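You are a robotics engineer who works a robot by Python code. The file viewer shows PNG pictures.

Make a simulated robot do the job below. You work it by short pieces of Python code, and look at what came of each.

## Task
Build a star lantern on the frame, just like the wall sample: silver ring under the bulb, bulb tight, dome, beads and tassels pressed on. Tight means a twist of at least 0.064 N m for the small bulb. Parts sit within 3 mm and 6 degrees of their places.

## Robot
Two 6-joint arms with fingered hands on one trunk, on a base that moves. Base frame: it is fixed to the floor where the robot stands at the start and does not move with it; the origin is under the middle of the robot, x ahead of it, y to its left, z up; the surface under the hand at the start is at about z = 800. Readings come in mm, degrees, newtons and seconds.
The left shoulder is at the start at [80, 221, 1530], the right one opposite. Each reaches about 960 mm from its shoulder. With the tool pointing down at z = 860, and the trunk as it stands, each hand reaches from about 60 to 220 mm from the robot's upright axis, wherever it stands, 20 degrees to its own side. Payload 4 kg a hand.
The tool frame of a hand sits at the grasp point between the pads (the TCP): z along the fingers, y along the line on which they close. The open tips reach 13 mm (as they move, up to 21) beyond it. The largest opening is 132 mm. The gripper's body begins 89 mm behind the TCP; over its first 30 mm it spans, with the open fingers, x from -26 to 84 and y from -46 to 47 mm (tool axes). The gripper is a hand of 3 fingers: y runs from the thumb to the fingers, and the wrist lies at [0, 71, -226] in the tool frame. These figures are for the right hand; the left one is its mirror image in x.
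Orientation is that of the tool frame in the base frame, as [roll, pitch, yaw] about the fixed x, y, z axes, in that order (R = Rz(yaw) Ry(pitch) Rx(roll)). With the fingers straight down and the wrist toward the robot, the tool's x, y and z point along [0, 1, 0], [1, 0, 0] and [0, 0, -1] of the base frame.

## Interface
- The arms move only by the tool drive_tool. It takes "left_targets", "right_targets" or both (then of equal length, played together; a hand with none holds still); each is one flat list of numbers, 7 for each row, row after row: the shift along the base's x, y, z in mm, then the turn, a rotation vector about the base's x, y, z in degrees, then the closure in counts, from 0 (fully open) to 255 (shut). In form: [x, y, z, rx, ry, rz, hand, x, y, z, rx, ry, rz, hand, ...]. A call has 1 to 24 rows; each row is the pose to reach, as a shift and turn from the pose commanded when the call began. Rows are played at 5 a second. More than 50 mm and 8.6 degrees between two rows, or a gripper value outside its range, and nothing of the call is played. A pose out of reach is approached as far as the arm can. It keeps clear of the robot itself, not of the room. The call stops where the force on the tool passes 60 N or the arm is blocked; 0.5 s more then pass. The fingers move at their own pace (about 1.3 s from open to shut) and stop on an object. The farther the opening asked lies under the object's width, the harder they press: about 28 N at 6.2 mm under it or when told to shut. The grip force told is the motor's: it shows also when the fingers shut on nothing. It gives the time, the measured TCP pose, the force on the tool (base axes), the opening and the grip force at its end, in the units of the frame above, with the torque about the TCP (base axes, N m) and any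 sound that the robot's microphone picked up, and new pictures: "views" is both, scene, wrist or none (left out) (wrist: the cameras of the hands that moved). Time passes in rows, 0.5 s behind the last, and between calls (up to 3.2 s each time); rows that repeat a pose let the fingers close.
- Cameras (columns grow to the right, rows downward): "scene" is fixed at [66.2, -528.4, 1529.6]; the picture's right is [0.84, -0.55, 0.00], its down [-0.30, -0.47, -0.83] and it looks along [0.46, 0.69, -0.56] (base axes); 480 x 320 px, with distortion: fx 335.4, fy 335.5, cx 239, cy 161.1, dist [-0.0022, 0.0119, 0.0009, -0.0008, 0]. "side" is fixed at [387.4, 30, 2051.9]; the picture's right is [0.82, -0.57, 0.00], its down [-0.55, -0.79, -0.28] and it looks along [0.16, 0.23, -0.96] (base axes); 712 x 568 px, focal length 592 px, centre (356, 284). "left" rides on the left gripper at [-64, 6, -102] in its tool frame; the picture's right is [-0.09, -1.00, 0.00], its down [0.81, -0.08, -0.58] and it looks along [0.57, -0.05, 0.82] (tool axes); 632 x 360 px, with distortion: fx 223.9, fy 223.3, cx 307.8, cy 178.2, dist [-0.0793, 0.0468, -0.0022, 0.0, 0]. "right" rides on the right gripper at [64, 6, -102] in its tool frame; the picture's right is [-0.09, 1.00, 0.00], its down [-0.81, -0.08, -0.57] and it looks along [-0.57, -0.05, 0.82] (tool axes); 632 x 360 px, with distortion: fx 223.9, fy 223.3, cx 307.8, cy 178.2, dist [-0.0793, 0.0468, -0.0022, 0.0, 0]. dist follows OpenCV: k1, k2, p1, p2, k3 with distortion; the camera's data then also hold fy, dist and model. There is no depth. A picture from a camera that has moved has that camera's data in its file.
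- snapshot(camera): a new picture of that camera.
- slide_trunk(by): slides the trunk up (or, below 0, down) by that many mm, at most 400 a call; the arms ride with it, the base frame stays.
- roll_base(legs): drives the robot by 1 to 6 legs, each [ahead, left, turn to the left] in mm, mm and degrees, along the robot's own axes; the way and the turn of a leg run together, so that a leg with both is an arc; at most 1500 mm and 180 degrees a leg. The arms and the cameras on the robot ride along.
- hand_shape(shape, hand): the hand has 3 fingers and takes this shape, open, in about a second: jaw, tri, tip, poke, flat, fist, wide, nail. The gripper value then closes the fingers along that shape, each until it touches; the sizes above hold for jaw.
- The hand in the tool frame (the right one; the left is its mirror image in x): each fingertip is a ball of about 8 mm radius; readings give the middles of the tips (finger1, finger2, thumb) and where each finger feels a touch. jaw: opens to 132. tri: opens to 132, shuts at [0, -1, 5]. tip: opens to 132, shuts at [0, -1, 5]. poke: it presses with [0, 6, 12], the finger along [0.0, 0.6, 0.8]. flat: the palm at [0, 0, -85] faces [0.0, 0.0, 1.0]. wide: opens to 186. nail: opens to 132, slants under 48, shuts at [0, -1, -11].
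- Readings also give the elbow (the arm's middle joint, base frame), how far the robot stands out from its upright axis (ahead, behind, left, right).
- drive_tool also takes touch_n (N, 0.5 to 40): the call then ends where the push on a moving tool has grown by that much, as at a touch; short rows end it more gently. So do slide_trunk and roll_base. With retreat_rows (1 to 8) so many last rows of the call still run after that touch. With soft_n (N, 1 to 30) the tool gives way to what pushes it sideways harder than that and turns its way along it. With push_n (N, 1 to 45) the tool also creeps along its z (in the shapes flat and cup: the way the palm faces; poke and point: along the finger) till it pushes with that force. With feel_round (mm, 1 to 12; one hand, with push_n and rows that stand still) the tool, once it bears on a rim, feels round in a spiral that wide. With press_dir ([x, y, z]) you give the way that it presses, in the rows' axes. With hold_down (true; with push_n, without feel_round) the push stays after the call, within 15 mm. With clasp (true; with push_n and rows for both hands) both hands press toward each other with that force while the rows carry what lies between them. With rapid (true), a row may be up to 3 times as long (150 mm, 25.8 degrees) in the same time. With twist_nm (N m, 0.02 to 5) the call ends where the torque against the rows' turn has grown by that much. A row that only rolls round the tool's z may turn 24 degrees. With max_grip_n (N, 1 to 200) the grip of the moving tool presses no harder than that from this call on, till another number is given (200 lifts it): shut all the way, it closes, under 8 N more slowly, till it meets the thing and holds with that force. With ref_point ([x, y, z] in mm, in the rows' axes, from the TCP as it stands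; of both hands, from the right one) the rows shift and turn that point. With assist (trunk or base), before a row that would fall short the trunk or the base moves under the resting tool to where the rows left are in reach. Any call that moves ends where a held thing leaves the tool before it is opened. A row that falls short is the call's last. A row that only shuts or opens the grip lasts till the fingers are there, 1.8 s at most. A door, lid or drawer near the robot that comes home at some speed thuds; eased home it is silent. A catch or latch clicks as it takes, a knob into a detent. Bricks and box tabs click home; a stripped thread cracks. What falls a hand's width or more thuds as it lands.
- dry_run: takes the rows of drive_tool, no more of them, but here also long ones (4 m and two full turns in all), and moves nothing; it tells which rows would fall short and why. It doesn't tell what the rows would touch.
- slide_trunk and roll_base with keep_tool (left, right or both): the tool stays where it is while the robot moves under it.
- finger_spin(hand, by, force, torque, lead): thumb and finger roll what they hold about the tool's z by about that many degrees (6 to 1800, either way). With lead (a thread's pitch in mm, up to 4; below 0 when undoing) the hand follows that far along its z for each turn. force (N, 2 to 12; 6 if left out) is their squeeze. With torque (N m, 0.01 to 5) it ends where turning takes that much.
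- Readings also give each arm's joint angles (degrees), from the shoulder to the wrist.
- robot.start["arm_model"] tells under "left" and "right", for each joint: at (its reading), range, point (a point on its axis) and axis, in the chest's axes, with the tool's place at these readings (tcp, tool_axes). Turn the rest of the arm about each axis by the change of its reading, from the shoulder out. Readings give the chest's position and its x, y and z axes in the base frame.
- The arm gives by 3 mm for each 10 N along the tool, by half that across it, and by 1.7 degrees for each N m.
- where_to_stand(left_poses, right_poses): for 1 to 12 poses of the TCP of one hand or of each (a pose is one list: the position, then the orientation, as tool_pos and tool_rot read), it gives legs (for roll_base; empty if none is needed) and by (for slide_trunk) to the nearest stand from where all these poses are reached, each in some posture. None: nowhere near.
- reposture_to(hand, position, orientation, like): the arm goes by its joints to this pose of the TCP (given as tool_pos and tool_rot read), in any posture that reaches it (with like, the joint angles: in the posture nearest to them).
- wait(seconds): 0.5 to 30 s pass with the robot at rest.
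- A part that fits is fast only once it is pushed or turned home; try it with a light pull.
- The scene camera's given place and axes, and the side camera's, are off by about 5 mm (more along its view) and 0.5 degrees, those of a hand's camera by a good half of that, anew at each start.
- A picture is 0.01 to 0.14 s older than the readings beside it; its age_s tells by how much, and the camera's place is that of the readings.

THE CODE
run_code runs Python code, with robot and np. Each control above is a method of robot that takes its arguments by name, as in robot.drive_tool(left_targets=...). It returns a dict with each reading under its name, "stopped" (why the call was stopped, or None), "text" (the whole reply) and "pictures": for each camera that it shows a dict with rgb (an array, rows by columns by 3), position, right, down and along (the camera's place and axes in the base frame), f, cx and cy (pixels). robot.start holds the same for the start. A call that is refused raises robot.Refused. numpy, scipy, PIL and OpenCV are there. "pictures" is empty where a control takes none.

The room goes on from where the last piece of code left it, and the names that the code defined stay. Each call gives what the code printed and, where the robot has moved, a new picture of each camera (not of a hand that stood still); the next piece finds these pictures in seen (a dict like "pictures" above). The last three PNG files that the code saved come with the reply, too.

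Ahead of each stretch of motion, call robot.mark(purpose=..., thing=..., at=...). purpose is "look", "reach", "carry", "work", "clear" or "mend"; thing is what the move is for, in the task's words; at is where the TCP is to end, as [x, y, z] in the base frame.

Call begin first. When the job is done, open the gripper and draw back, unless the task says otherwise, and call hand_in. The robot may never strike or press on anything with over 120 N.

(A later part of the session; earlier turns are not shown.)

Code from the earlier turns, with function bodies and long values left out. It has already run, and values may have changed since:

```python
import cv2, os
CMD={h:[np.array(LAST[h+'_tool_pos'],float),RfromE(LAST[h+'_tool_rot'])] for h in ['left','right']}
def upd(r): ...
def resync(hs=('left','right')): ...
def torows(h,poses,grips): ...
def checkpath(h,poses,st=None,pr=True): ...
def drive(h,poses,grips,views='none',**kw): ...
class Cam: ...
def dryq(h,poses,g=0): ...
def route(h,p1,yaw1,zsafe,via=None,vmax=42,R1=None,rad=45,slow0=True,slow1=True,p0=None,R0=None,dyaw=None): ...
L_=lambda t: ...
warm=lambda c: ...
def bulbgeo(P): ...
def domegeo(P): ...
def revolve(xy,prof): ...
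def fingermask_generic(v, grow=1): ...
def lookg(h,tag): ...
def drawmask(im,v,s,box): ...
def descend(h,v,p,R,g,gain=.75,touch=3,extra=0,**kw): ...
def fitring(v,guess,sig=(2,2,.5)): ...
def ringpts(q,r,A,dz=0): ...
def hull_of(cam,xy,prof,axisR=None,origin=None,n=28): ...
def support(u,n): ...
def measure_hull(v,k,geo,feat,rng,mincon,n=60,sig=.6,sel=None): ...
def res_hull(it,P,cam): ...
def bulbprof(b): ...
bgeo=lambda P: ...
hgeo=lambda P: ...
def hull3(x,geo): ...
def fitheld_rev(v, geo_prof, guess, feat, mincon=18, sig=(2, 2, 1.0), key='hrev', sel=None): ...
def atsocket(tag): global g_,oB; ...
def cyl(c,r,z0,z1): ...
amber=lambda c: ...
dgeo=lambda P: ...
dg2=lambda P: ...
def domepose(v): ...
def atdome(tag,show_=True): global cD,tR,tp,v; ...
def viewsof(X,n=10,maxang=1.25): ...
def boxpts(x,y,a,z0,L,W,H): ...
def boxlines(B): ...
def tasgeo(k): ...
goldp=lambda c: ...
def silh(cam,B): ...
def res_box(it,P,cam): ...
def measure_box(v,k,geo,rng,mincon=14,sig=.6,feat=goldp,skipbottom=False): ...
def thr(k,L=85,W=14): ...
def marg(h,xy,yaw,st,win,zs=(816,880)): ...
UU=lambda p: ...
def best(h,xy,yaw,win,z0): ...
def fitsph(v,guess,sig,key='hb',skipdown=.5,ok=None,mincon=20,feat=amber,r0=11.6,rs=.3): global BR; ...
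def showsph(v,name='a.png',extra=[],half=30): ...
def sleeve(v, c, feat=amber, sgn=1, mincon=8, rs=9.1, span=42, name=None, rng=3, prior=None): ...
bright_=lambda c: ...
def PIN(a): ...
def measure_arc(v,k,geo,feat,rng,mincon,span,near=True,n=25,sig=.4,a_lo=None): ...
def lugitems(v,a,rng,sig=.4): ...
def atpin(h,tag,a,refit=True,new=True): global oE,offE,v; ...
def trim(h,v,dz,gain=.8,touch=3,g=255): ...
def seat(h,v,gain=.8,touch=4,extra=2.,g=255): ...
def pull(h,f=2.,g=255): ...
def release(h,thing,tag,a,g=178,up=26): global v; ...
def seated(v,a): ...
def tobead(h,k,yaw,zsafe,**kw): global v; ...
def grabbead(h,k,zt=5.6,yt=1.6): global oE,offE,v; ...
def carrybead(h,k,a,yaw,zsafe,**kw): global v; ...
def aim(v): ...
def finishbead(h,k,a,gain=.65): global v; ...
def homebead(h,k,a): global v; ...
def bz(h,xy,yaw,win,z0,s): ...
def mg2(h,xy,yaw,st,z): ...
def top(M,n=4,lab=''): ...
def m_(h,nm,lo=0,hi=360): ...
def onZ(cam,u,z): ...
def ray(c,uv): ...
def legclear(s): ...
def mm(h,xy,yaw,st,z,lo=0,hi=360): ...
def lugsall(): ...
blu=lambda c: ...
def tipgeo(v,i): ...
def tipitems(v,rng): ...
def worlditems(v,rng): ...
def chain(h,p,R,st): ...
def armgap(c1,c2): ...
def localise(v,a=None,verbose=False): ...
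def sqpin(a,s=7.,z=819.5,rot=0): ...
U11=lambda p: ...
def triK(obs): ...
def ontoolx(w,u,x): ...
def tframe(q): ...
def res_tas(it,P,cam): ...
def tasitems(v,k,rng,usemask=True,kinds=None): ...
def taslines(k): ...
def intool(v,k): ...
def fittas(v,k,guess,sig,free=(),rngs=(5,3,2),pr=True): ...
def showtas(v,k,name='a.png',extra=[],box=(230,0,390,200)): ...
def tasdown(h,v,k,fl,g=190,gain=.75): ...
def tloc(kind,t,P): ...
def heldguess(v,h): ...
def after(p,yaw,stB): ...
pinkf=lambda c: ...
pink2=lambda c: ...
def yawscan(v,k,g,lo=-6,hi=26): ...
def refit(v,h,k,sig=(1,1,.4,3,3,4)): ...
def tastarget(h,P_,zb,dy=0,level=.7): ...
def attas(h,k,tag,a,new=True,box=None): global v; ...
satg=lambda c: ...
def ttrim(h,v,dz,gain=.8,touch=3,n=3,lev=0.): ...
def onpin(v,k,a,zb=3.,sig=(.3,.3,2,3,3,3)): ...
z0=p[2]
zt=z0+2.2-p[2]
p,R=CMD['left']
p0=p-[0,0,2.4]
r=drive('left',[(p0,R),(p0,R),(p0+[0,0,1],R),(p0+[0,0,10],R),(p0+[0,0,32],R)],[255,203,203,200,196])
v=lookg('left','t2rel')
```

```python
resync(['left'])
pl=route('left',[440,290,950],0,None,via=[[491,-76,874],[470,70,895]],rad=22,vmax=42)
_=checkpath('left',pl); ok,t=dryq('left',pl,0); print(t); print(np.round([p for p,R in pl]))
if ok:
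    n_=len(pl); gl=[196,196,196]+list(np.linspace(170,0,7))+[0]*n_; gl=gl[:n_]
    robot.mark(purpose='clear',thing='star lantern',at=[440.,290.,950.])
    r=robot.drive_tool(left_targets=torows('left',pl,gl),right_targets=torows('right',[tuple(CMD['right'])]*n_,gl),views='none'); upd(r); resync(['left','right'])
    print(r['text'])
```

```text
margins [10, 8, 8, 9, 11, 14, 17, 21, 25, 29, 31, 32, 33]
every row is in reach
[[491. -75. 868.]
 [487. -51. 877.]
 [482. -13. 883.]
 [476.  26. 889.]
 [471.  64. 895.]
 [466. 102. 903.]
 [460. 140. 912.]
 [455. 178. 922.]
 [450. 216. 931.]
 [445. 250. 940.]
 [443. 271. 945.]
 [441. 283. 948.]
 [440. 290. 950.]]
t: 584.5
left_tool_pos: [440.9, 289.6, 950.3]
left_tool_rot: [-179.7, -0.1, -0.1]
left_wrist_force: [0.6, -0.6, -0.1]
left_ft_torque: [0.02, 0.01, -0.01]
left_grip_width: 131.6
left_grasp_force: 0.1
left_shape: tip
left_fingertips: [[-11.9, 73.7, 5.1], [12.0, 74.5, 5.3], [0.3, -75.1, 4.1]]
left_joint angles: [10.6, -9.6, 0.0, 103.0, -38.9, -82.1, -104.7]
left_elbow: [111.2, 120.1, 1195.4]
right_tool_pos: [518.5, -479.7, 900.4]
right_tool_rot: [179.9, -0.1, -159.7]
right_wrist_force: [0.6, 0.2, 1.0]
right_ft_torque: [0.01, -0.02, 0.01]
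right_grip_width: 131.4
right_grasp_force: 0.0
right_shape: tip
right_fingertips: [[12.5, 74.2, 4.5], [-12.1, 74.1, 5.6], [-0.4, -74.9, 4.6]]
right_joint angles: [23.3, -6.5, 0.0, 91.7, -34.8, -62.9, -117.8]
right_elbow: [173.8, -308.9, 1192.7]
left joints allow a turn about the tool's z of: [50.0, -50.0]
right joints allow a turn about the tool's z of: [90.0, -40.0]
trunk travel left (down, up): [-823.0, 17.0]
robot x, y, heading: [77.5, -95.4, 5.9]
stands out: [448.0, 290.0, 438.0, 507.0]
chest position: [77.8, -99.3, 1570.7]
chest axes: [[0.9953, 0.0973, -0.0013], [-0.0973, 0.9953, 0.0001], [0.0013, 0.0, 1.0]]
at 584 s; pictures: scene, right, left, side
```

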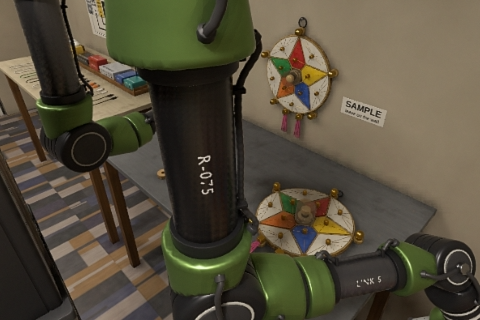

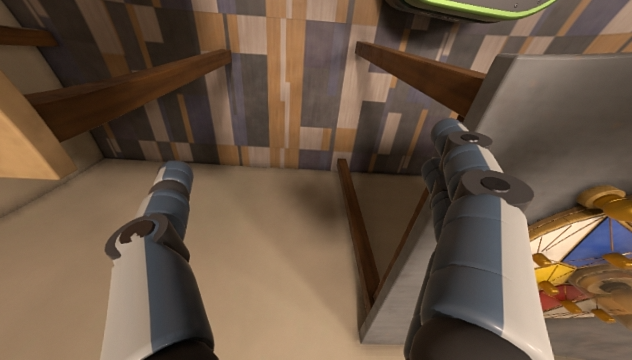

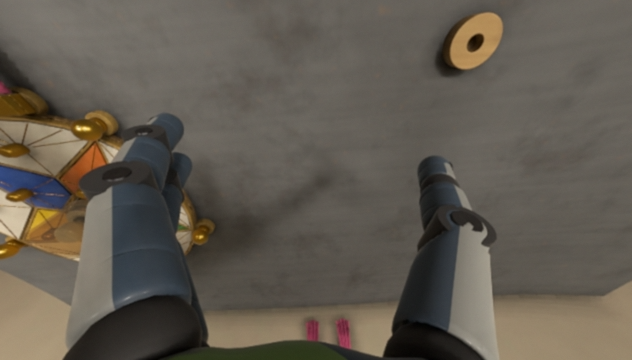

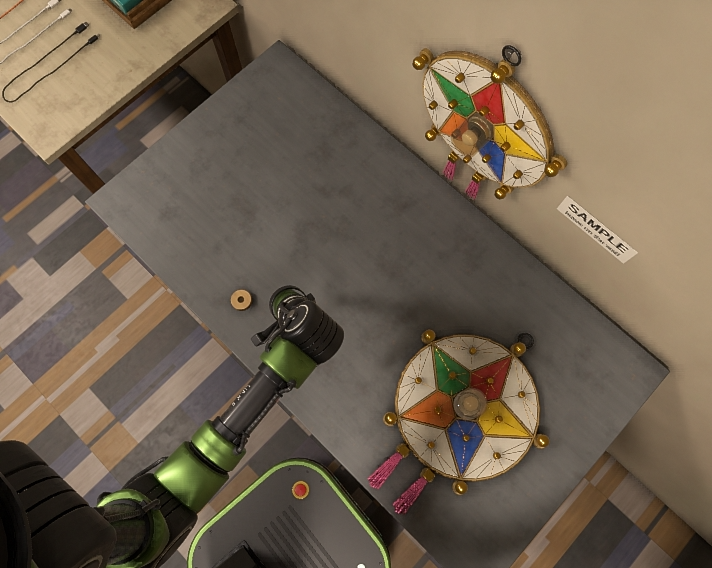

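```python
from PIL import Image
def avg_(cam,n=6):
    ims=[]
    for i in range(n):
        s=robot.snapshot(camera=cam); ims.append(s['pictures'][cam]['rgb'].astype(float))
    return np.mean(ims,0)
S_=avg_('side'); C_=avg_('scene')
def crop_(im,b,k): 
    x=np.clip(255*(im[b[1]:b[3],b[0]:b[2]]/255)**.8,0,255).astype(np.uint8); return cv2.resize(x,None,fx=k,fy=k,interpolation=cv2.INTER_CUBIC)
Image.fromarray(np.hstack([crop_(S_,(360,320,560,525),4.5),crop_(S_,(390,20,590,225),4.5)])).save('fin1.png')
Image.fromarray(np.hstack([crop_(C_,(240,160,380,290),6),crop_(C_,(230,12,370,142),6)])).save('fin2.png')
```

```text
at 584 s; pictures: fin1.png, fin2.png
```

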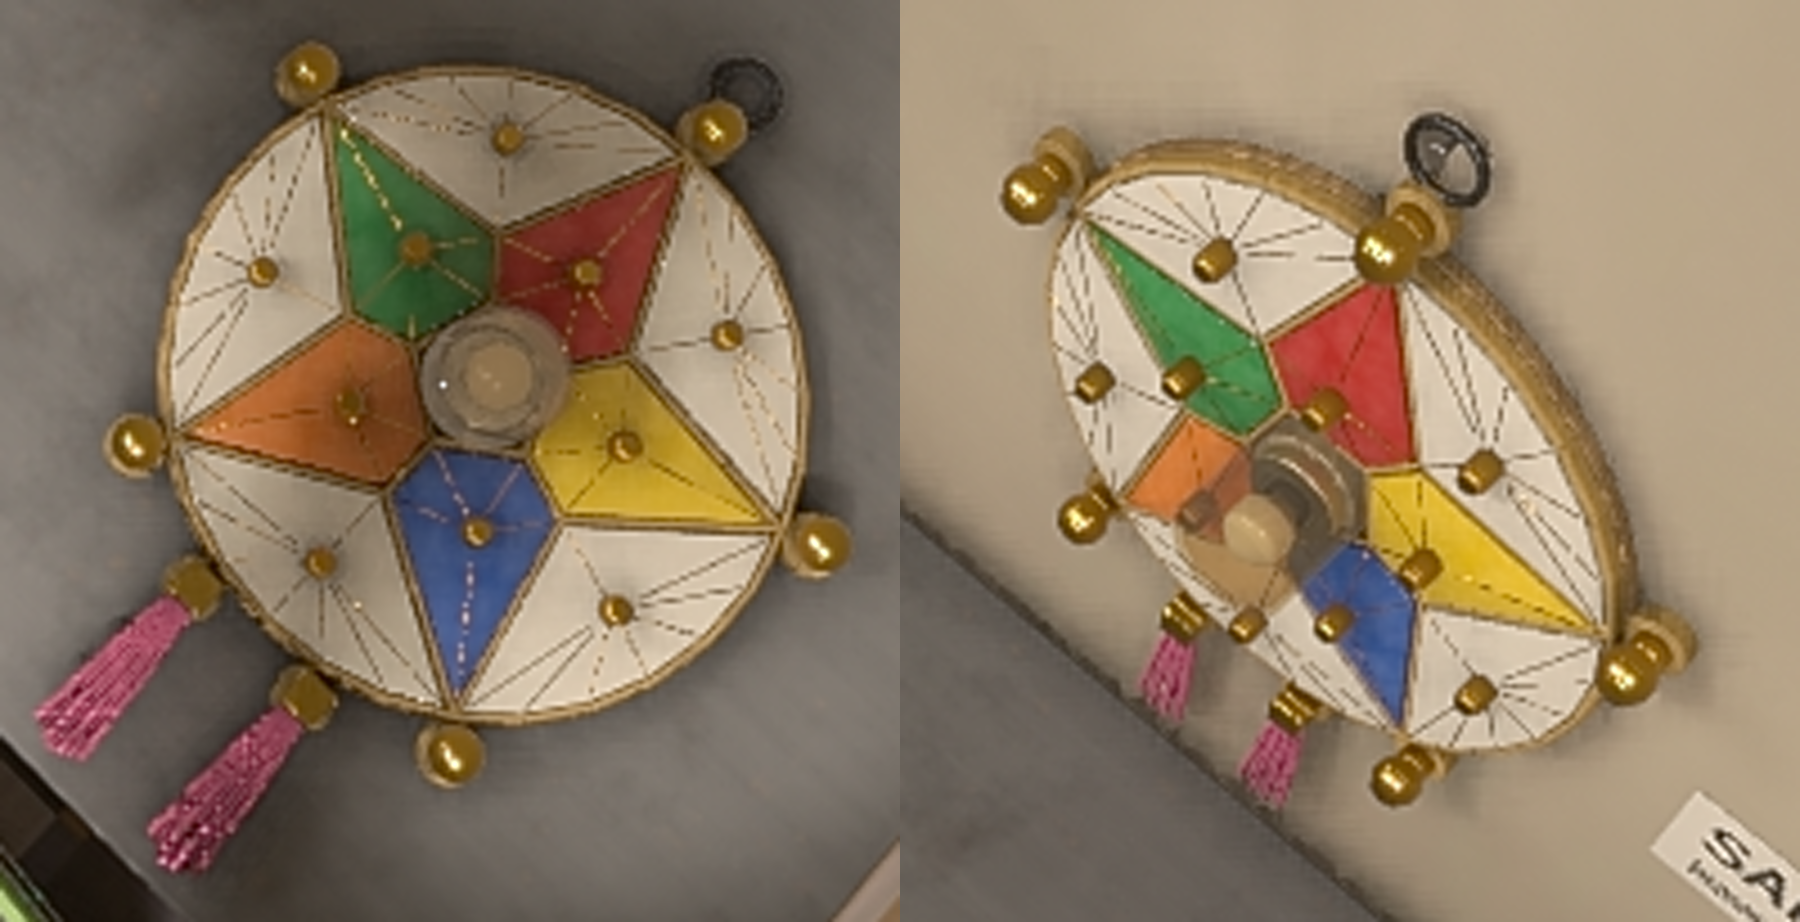

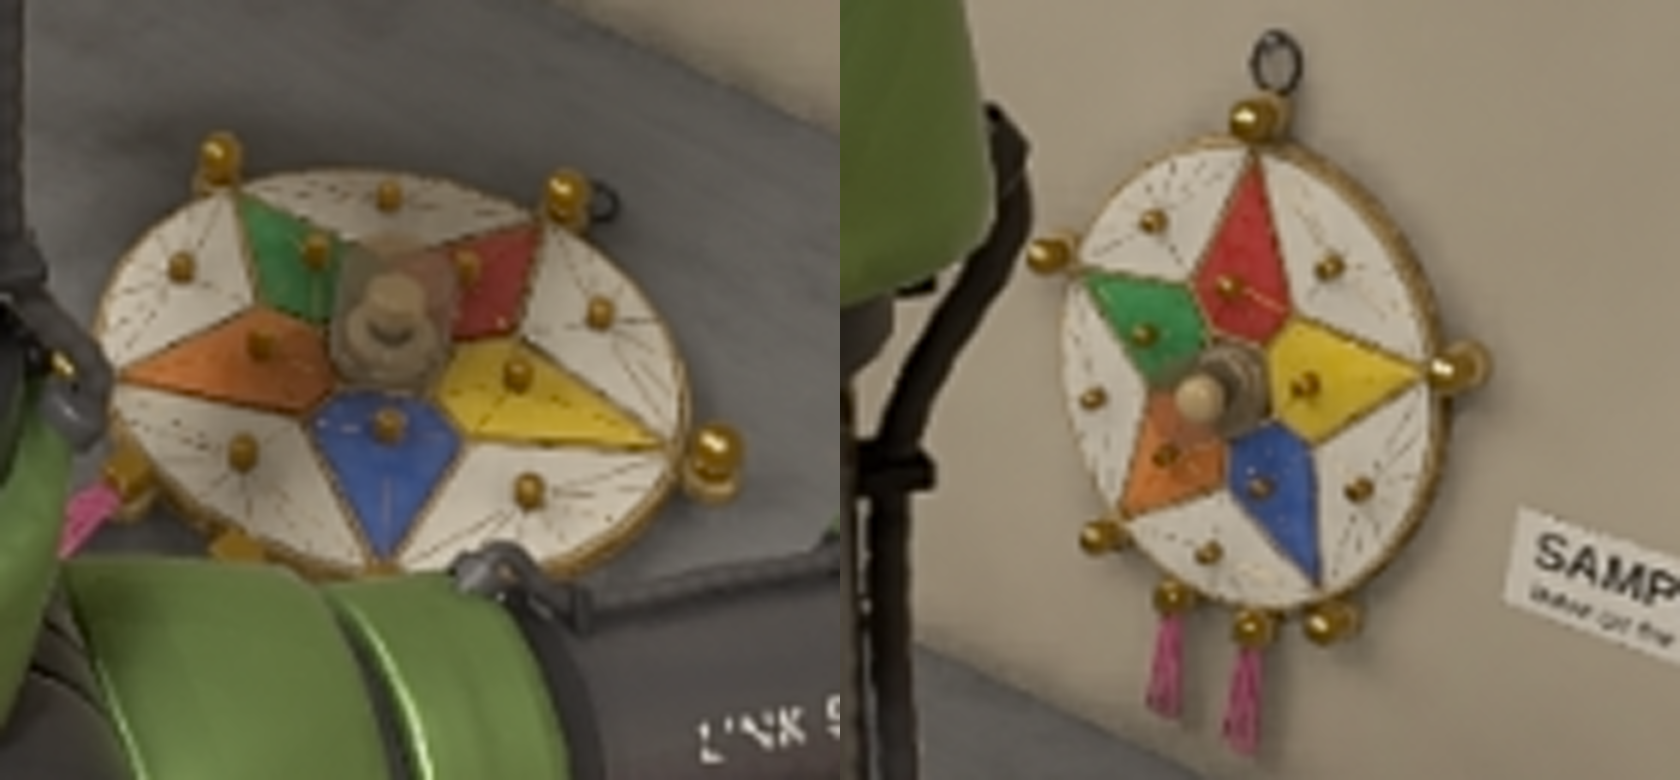

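Request:
hand_in()

```text
Handed in.
```

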